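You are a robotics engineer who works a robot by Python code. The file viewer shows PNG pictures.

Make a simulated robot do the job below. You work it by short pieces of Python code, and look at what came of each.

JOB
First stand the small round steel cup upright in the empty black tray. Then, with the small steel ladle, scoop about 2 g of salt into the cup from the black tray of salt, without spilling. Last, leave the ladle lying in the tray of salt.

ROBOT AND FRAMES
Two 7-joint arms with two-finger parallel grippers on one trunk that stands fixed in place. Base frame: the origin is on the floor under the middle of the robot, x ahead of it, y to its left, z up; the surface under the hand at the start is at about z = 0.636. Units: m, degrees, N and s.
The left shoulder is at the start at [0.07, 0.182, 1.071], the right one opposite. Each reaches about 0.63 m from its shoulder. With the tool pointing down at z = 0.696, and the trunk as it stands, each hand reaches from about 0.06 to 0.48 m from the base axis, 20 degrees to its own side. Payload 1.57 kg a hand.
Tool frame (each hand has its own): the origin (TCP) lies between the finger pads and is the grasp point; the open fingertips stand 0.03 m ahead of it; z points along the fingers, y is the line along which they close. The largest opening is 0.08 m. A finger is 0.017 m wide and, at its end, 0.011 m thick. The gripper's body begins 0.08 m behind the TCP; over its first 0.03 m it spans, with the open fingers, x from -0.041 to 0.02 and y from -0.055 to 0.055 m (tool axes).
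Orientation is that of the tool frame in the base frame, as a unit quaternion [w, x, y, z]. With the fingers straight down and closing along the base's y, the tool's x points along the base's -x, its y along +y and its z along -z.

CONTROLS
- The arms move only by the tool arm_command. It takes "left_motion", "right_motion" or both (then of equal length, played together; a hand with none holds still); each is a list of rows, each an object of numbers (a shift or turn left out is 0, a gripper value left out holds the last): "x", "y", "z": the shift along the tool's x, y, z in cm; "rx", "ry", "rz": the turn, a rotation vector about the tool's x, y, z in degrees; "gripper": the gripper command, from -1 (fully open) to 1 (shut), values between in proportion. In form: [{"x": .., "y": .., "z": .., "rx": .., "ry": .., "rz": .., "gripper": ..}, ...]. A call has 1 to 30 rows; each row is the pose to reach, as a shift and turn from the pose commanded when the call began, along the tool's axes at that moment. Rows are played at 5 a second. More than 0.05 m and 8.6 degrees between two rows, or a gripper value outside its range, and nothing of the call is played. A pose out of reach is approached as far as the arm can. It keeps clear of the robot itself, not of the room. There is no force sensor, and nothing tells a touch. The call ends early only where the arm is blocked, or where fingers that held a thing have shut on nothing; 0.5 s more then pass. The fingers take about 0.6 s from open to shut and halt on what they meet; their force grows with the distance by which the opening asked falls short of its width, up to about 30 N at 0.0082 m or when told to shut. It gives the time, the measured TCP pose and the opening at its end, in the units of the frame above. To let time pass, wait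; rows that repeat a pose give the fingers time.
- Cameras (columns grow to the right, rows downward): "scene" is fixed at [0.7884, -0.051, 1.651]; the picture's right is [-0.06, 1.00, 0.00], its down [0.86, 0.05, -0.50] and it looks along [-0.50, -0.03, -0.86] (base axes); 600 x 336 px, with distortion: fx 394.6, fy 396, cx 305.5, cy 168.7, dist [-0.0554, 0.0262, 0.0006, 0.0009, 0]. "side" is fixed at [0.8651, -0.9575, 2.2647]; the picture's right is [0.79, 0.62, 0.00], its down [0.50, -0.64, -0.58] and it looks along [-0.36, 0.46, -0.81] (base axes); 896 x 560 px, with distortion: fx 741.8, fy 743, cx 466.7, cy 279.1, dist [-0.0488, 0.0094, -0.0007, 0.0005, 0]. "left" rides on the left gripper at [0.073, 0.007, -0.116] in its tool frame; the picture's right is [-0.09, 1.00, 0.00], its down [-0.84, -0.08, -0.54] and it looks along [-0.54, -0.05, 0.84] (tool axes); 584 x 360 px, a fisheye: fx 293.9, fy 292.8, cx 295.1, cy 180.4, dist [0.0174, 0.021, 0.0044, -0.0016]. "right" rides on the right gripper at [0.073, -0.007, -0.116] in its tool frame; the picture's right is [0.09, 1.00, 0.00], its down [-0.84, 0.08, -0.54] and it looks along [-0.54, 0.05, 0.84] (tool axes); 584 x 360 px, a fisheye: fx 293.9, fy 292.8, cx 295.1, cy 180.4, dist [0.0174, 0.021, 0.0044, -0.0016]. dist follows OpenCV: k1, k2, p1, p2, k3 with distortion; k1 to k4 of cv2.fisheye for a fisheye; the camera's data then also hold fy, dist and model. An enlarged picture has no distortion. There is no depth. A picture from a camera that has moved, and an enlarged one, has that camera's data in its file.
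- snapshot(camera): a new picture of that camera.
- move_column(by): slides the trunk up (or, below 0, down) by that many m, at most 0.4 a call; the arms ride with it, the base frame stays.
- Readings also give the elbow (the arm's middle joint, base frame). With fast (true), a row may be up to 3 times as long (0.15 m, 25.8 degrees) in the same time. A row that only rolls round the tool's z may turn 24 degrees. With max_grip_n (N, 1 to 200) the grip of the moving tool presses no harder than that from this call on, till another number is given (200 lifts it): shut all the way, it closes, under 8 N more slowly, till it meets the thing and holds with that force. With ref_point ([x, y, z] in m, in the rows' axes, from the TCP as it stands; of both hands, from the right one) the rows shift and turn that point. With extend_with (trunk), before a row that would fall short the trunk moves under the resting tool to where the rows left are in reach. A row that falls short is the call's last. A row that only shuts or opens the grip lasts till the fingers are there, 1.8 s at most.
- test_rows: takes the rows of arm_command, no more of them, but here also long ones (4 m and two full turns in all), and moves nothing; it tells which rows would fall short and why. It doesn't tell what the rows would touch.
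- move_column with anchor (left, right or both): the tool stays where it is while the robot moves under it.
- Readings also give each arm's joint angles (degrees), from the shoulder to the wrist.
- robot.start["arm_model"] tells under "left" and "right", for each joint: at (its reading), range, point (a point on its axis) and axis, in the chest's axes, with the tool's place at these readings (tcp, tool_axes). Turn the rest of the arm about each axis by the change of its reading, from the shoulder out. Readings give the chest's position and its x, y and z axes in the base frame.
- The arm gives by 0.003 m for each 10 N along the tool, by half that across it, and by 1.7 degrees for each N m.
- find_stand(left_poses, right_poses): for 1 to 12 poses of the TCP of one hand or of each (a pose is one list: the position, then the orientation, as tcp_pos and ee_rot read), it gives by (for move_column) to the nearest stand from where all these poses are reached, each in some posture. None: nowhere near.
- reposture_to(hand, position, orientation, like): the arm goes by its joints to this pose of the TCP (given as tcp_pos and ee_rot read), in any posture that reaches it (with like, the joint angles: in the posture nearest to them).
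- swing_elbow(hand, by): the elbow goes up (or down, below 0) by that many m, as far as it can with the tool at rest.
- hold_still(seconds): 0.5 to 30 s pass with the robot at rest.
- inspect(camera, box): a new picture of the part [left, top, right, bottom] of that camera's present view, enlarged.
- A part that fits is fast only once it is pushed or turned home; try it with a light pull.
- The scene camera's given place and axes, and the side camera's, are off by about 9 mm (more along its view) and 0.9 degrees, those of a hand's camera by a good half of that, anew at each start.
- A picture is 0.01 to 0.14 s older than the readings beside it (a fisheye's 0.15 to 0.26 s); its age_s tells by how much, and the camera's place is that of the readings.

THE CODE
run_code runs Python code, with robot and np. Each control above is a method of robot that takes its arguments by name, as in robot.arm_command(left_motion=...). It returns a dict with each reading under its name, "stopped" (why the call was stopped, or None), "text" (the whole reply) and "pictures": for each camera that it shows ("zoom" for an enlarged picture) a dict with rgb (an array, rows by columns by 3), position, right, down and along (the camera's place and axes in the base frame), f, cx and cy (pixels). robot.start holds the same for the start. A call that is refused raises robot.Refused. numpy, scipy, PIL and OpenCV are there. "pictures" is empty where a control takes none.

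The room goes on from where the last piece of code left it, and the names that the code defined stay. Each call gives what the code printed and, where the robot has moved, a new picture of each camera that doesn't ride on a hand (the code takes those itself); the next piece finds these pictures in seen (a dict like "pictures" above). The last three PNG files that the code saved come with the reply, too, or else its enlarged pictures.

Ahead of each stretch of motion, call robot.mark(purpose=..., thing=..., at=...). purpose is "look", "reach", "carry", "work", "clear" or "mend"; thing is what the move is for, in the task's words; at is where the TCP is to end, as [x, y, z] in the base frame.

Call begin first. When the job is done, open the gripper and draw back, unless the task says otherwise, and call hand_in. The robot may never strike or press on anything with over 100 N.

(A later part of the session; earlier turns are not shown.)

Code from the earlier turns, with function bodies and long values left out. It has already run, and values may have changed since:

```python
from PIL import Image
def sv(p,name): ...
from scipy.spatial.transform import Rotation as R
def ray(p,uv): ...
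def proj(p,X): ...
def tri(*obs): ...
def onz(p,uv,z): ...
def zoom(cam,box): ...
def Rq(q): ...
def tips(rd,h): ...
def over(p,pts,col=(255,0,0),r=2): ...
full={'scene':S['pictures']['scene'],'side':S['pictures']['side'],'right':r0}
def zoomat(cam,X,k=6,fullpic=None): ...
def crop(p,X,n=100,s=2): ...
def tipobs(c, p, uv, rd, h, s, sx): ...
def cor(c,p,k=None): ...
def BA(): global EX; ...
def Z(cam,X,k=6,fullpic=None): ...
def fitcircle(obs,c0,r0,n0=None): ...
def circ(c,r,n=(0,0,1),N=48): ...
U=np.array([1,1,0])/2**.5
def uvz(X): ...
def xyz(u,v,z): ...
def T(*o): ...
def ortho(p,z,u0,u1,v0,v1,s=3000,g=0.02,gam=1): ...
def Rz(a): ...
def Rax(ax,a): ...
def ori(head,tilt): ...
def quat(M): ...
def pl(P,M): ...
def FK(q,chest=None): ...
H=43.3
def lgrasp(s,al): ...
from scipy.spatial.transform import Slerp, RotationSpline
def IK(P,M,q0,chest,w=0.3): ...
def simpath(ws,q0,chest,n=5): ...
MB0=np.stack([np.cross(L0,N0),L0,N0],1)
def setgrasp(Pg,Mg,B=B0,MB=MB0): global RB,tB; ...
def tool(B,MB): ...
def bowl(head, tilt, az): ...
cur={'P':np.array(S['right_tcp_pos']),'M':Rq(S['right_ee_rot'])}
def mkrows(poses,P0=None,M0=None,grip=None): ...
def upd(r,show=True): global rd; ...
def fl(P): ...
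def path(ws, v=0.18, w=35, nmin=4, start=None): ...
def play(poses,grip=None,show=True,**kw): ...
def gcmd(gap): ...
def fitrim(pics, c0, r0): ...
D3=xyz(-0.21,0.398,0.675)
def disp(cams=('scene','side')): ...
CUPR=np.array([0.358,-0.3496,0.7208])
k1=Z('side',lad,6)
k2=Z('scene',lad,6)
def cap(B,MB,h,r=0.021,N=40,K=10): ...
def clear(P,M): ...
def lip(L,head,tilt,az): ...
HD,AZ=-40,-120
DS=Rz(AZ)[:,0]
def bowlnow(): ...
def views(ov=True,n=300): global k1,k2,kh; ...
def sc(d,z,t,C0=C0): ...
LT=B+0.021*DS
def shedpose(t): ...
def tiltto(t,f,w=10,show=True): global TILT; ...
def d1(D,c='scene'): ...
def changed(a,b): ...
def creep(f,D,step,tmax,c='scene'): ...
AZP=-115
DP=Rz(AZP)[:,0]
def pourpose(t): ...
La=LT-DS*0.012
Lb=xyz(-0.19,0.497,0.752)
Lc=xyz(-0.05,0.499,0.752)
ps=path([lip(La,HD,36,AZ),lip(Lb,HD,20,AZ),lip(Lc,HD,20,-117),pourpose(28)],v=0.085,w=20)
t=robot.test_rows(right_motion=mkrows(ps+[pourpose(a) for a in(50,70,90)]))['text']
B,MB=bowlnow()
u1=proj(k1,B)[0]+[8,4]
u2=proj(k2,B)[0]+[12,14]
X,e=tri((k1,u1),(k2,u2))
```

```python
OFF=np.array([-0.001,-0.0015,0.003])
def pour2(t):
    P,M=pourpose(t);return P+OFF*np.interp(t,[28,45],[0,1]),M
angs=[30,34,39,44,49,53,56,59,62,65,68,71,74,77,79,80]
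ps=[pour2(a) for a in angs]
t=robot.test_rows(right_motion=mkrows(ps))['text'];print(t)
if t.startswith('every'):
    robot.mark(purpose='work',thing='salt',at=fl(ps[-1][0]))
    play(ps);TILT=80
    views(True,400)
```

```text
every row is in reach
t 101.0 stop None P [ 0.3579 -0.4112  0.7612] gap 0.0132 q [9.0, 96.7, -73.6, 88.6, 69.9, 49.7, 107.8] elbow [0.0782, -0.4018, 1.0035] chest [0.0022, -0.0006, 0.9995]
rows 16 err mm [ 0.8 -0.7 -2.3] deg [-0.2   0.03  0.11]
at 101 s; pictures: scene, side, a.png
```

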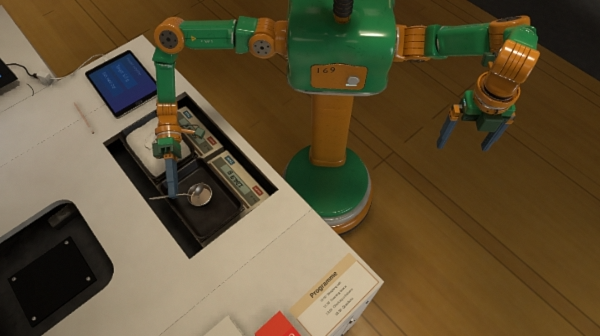

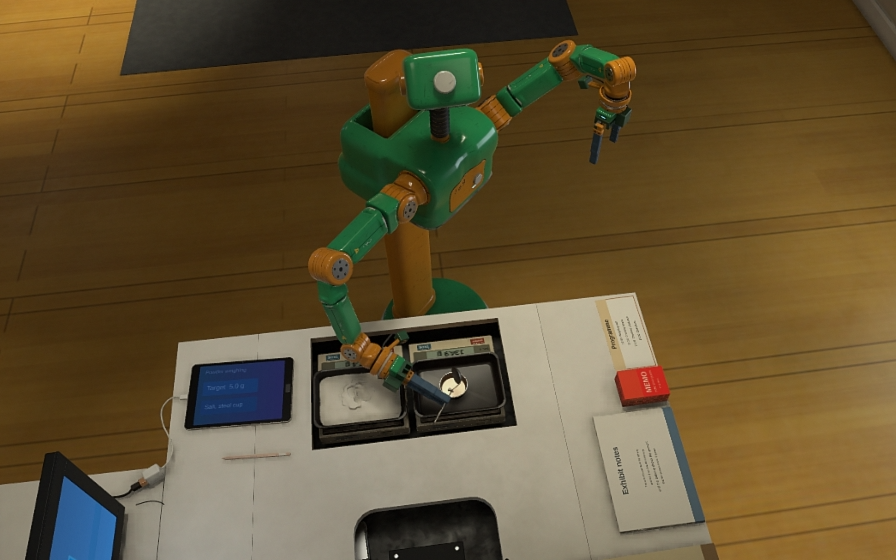

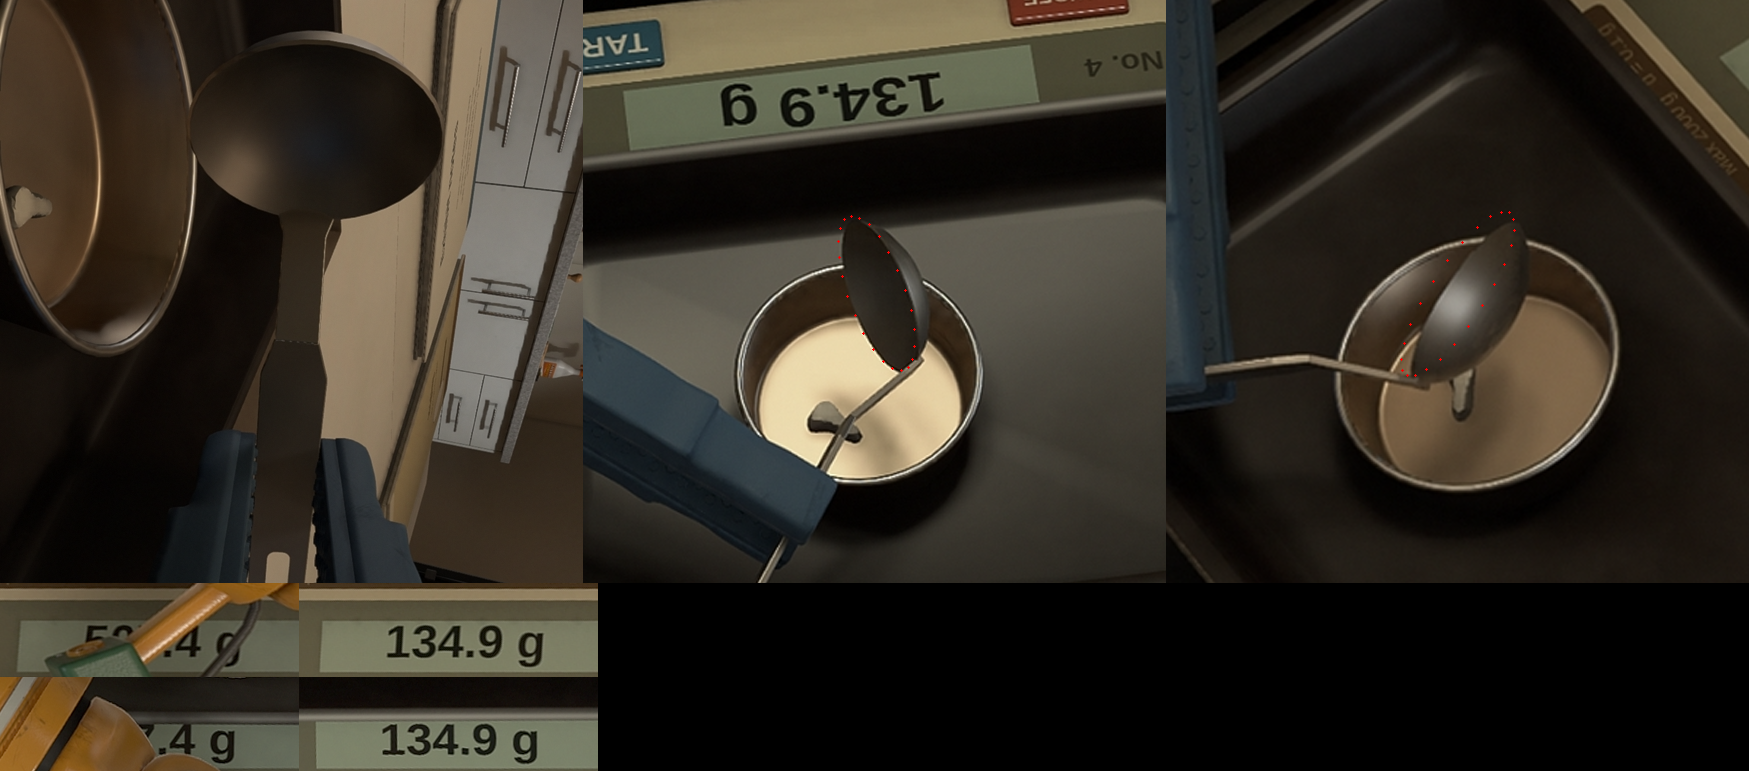

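```python
full['right']=robot.snapshot(camera='right')['pictures']['right']
cc=CUPR-[0,0,0.015]
a=Z('side',cc,6);b=Z('scene',cc,5);c=Z('right',cc,2.2)
gm=lambda im:(255*(im/255.)**0.65).astype(np.uint8)
Image.fromarray(gm(a['rgb'])).resize((1792,1126),Image.BICUBIC).save('a.png')
Image.fromarray(gm(b['rgb'])).resize((1800,996),Image.BICUBIC).save('b.png')
d=disp();im=np.zeros((584,584+d.shape[1],3),np.uint8);im[:,:584]=gm(c['rgb']);im[:d.shape[0],584:]=d
Image.fromarray(im).save('c.png')
```

```text
at 101 s; pictures: a.png, b.png, c.png
```

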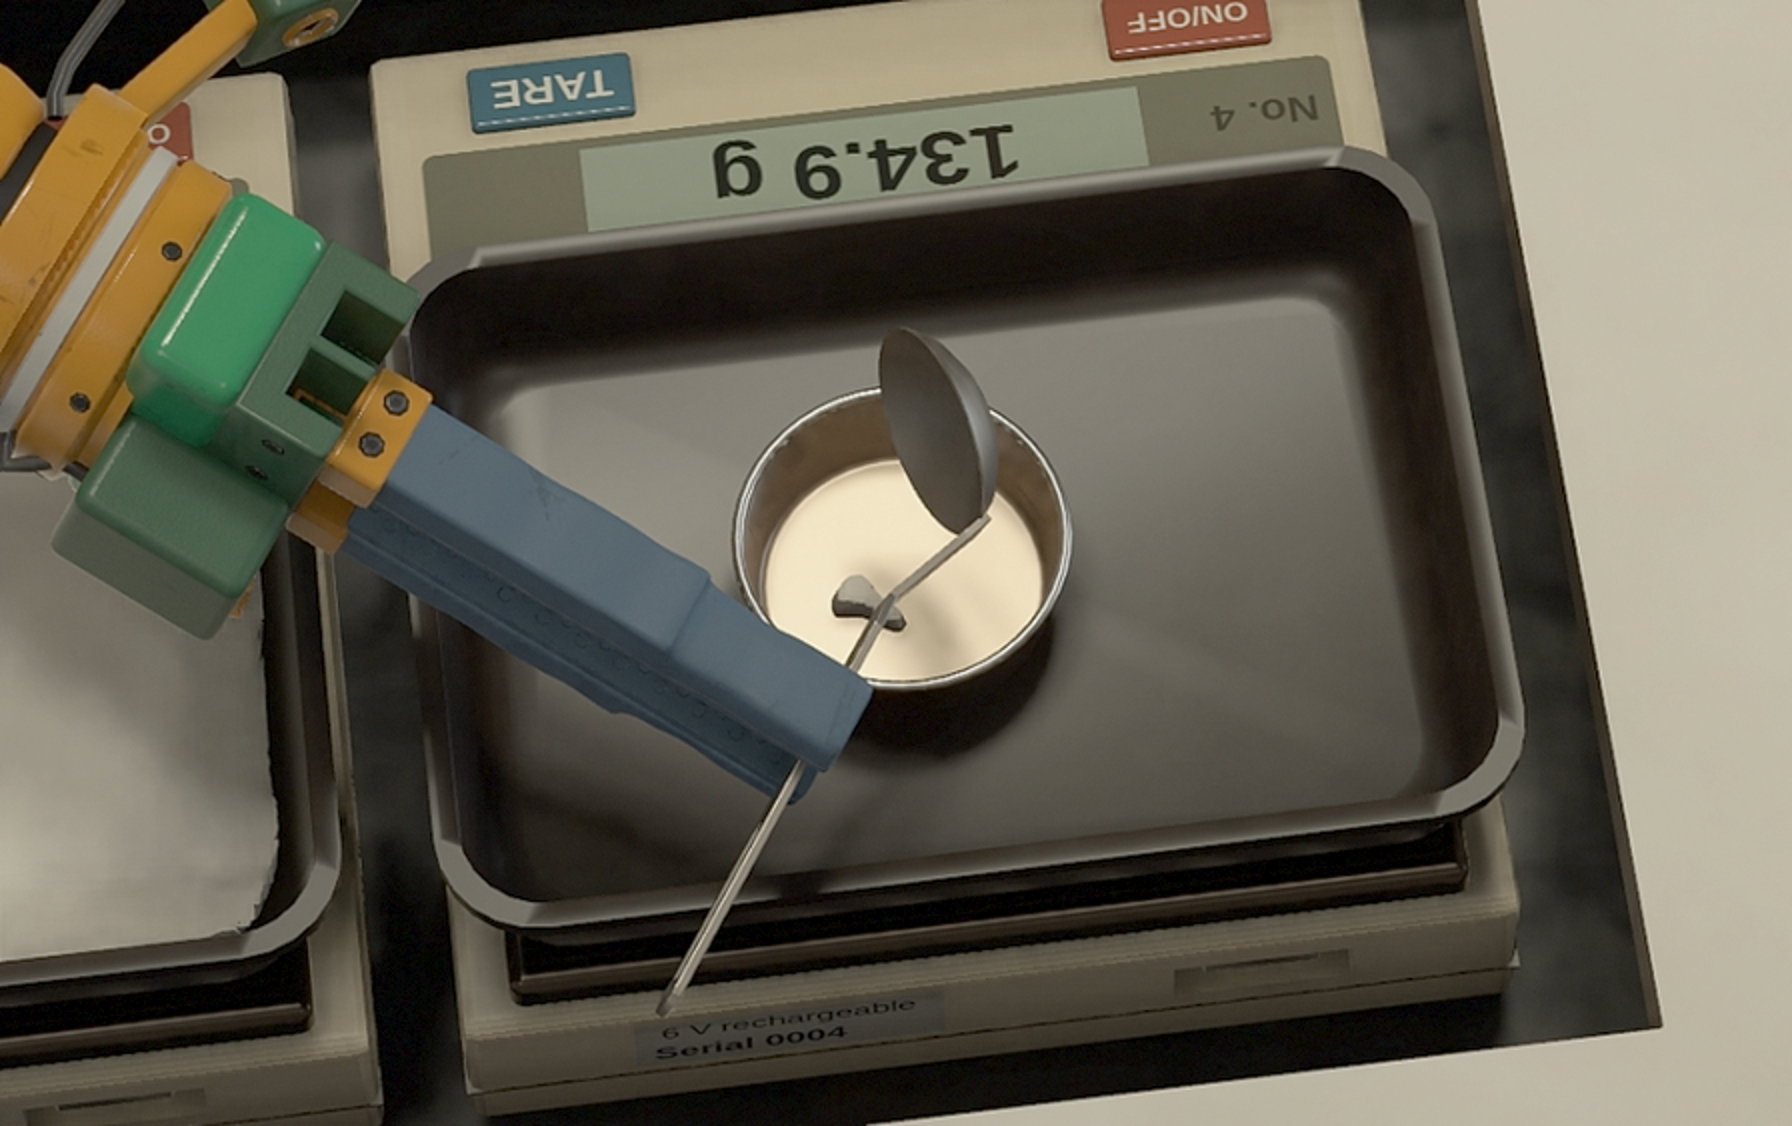

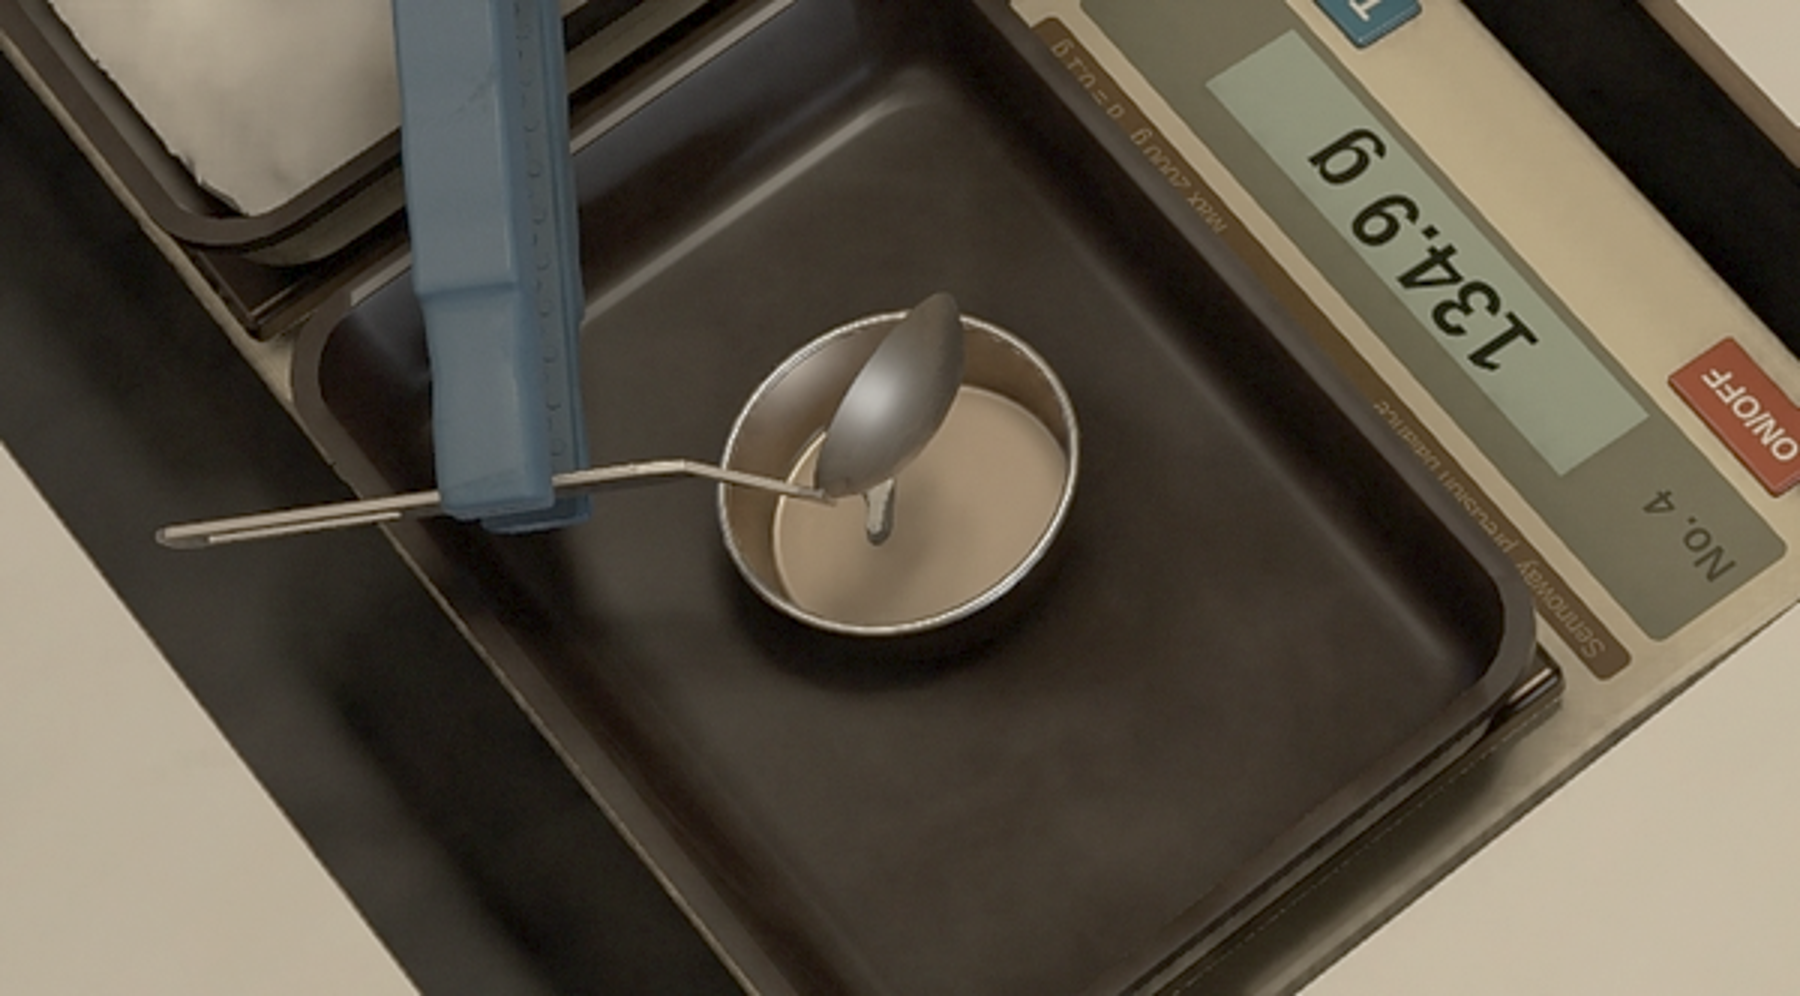

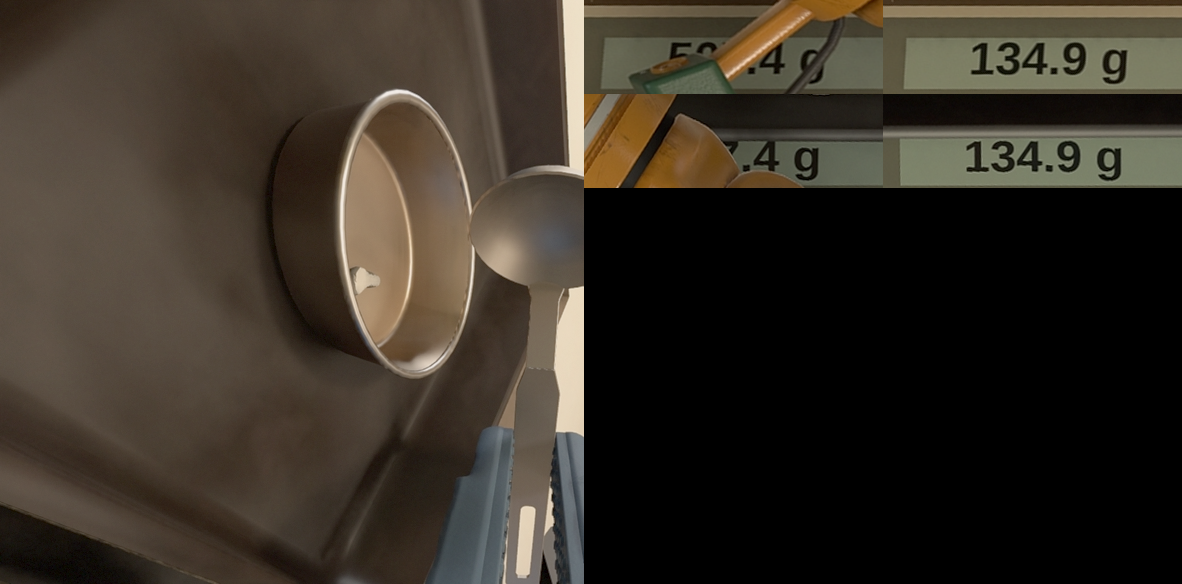

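```python
def laypose(hh,z=0.719):
    h2=Rz(hh)[:,0];B=xyz(-0.212,0.501,z+0.0192)-0.054*h2
    return tool(B,Rz(hh-H)@MB0)
cands={}
for hh in(15,25,40):
    Pl,Ml=laypose(hh);sl=Slerp([0,1],R.from_matrix([cur['M'],Ml]));P0=cur['P']
    w1=P0+(Pl-P0)*0.1;w1[2]=0.785;w2=P0+(Pl-P0)*0.55;w2[2]=0.80;w3=P0+(Pl-P0)*0.98;w3[2]=Pl[2]+0.028
    ps=path([(w1,sl(0.13).as_matrix()),(w2,sl(0.58).as_matrix()),(w3,sl(0.99).as_matrix()),(Pl+[0,0,0.008],Ml),(Pl,Ml)],v=0.08,w=32)
    cands[hh]=ps
    print(hh,len(ps),[min(clear(*p).values()) for p in ps])
    print(robot.test_rows(right_motion=mkrows(ps+[(Pl+[0,0,0.04],Ml),(Pl+[0,0.01,0.08],Ml),(Pl+[0,0.03,0.12],Ml)]))['text'])
```

```text
15 24 [0.739, 0.745, 0.751, 0.752, 0.753, 0.753, 0.754, 0.754, 0.755, 0.755, 0.756, 0.756, 0.756, 0.757, 0.757, 0.756, 0.756, 0.755, 0.753, 0.749, 0.741, 0.728, 0.722, 0.72]
every row is in reach
25 25 [0.739, 0.745, 0.75, 0.752, 0.752, 0.752, 0.752, 0.753, 0.753, 0.753, 0.754, 0.754, 0.755, 0.755, 0.755, 0.755, 0.756, 0.755, 0.754, 0.753, 0.749, 0.741, 0.728, 0.722, 0.72]
every row is in reach
40 27 [0.739, 0.744, 0.748, 0.751, 0.75, 0.75, 0.75, 0.75, 0.75, 0.751, 0.751, 0.751, 0.752, 0.752, 0.752, 0.753, 0.753, 0.754, 0.754, 0.754, 0.754, 0.752, 0.749, 0.741, 0.728, 0.722, 0.72]
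every row is in reach
at 101 s; pictures: scene, side
```

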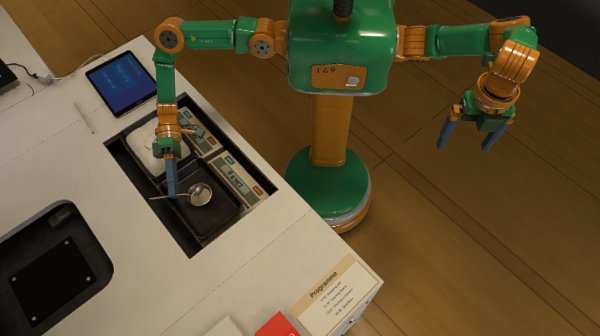

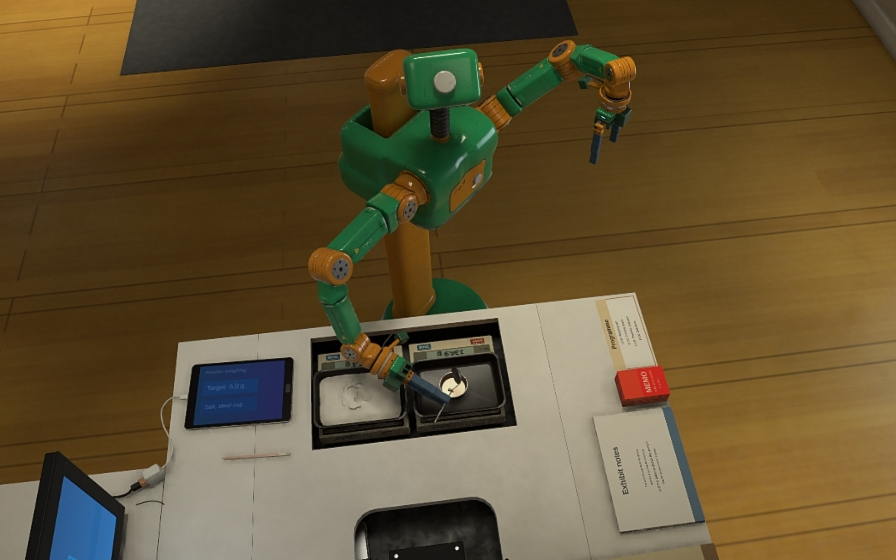

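```python
Pl,Ml=laypose(25)
robot.mark(purpose='carry',thing='small steel ladle',at=fl(Pl))
play(cands[25])
def trayviews():
    X=xyz(-0.212,0.49,0.72);a=Z('side',X,5);b=Z('scene',X,4);h=zoom('right',[170,0,420,200])
    im=np.zeros((584+332,896+600,3),np.uint8);im[:563,:896]=a['rgb'][:563];im[:584,896:896+584]=h['rgb'];im[584:,:600]=b['rgb'][:332];d=disp();im[584:584+d.shape[0],700:700+d.shape[1]]=d
    Image.fromarray(im).save('a.png')
trayviews()
```

```text
t 106.3 stop None P [ 0.2168 -0.5006  0.7497] gap 0.0132 q [-27.2, 124.5, -42.9, 79.3, -24.4, 44.5, 108.2] elbow [0.1365, -0.3716, 1.09] chest [0.0025, -0.0007, 0.9995]
rows 25 err mm [ 1.9 -0.6 -0.9] deg [ 0.2  -0.08 -0.05]
at 107 s; pictures: scene, side, a.png
```

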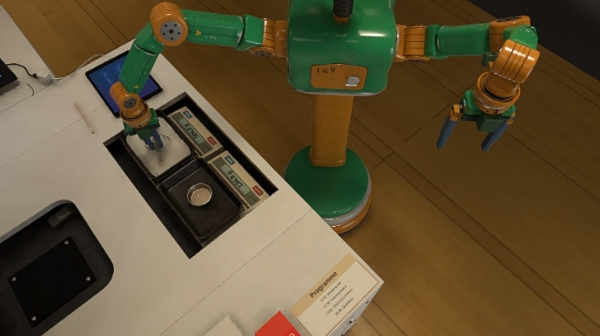

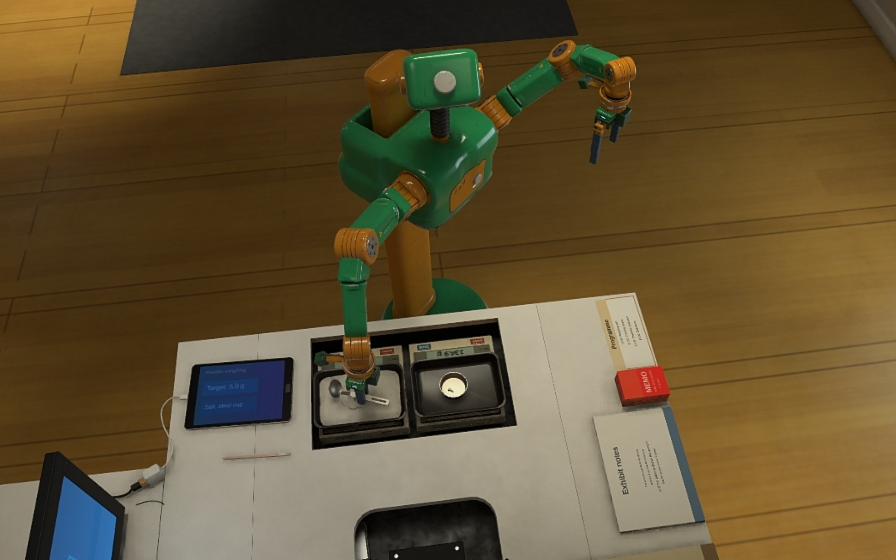

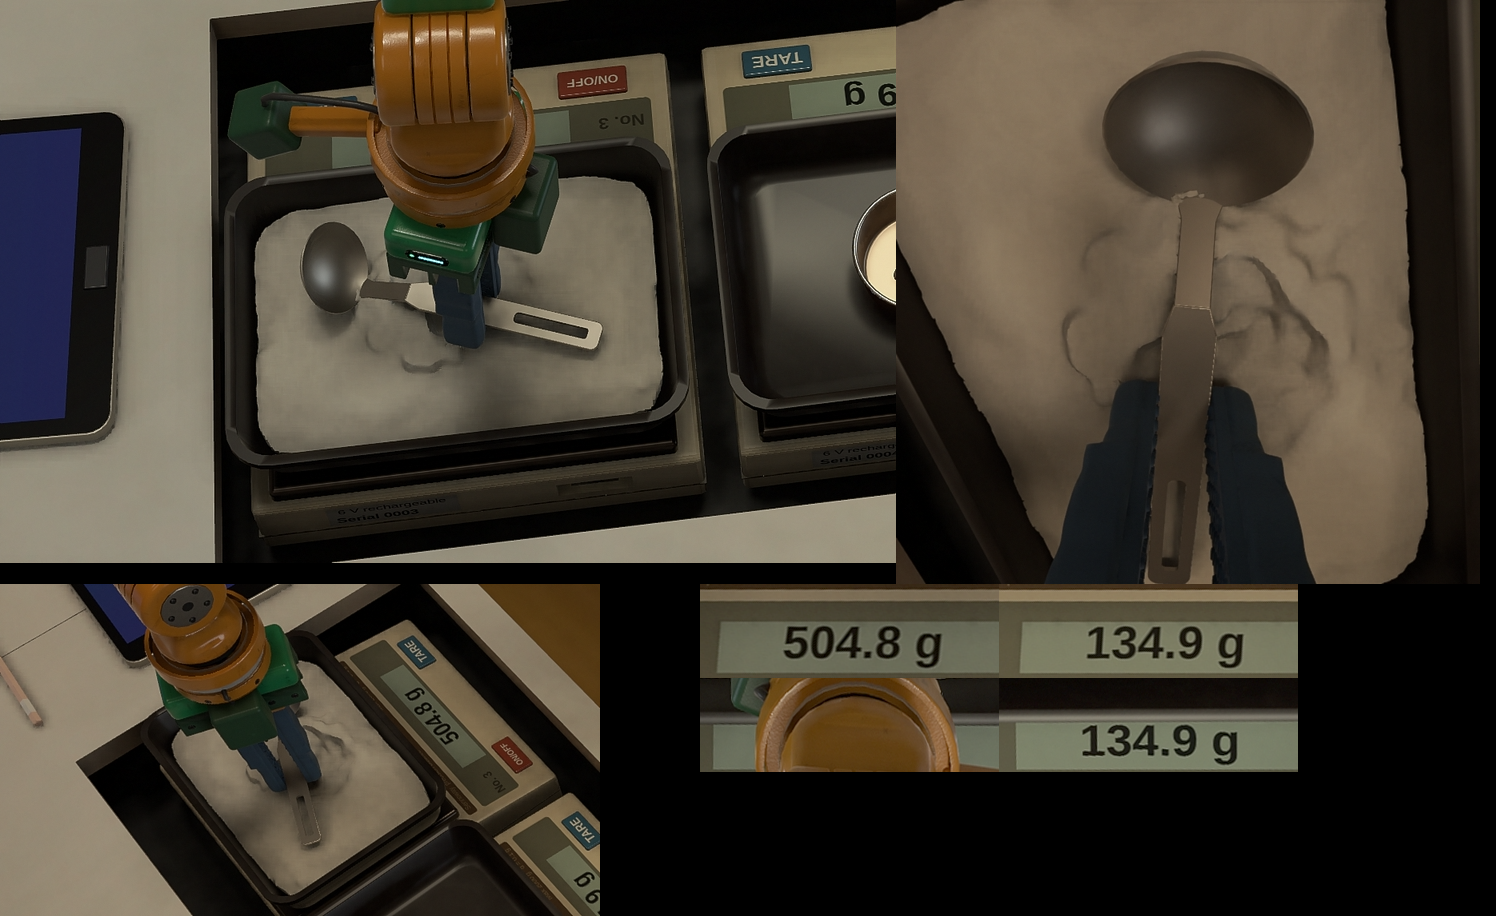

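```python
P1=Pl+[0,0,-0.002];Pe=Pl+[0,0.03,0.13]
up=path([(Pl+[0,0,0.04],Ml),(Pe,Ml)],v=0.14,start=(P1,Ml))
ps=[(P1,Ml),(P1,Ml)]+up
g=[None,gcmd(0.03)]+[float(np.interp(i,[1,len(up)-2],[gcmd(0.03),-1])) for i in range(len(up))]
t=robot.test_rows(right_motion=mkrows(ps))['text'];print(t)
if t.startswith('every'):
    robot.mark(purpose='clear',thing='small steel ladle',at=fl(Pe))
    play(ps,grip=g)
    robot.hold_still(seconds=1.5)
    trayviews()
    sv(zoom('side',[300,300,530,460]),'b.png')
```

```text
every row is in reach
t 109.2 stop None P [ 0.2168 -0.4702  0.879 ] gap 0.0799 q [-1.7, 141.4, -45.9, 87.7, -31.3, 65.5, 116.1] elbow [0.0925, -0.3302, 1.16] chest [0.002, -0.0019, 1.0009]
rows 10 err mm [ 1.9 -0.2 -1.6] deg [-0.14 -0.16 -0.04]
at 111 s; pictures: scene, side, a.png, b.png
```

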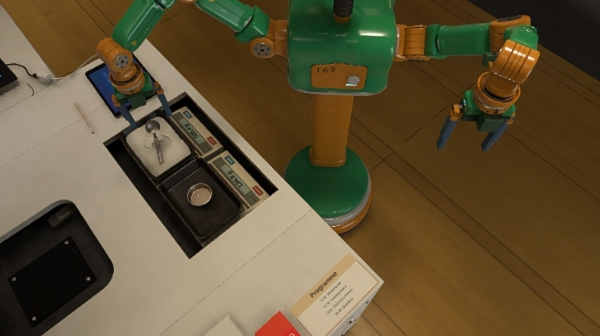

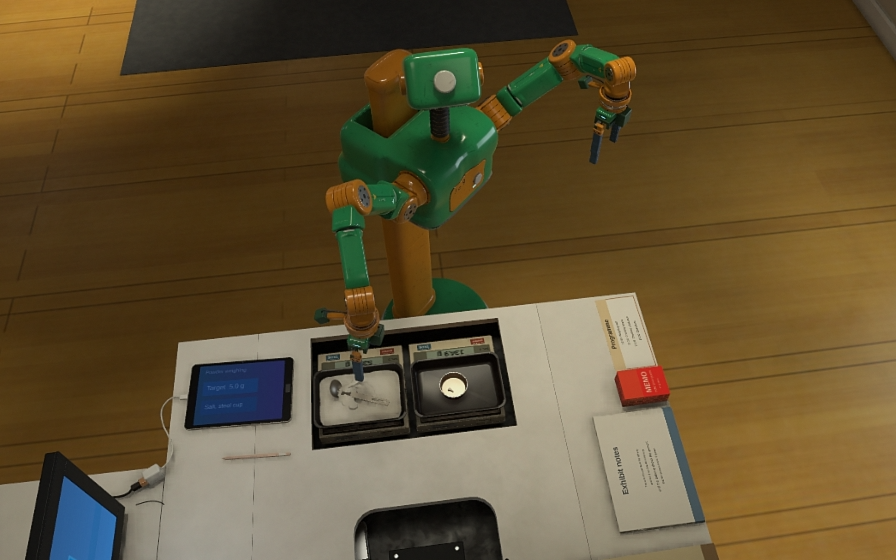

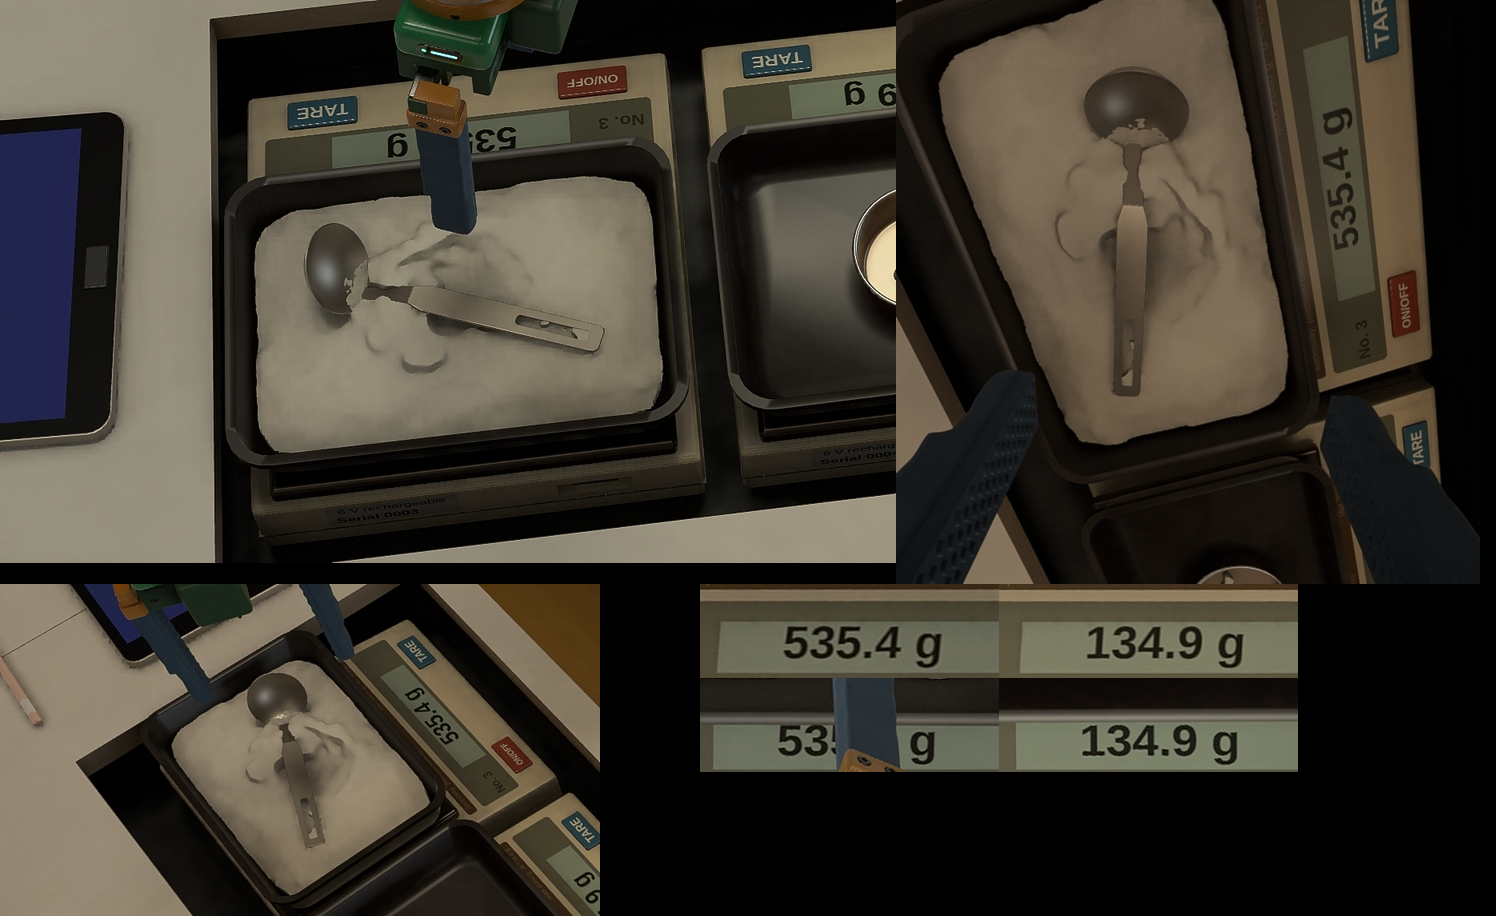

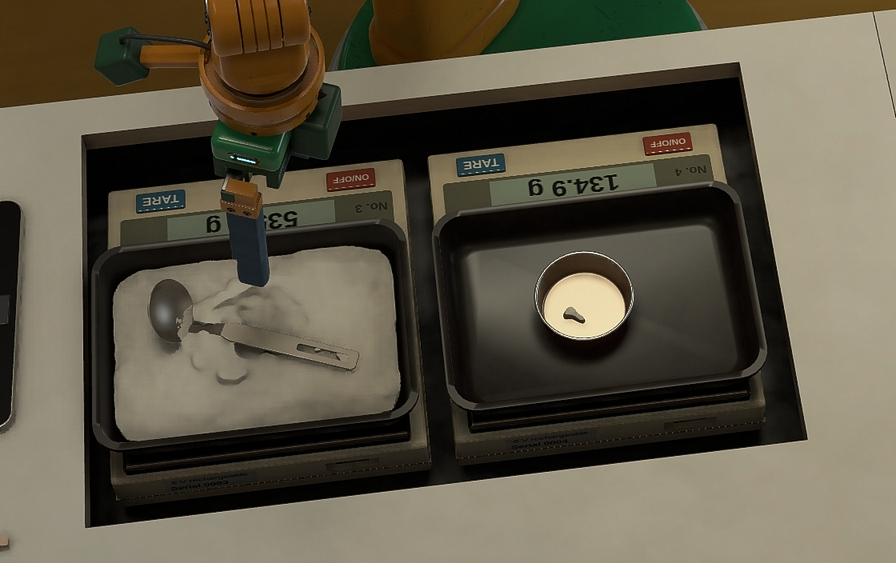

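Request:
hand_in()

```text
Handed in.
```

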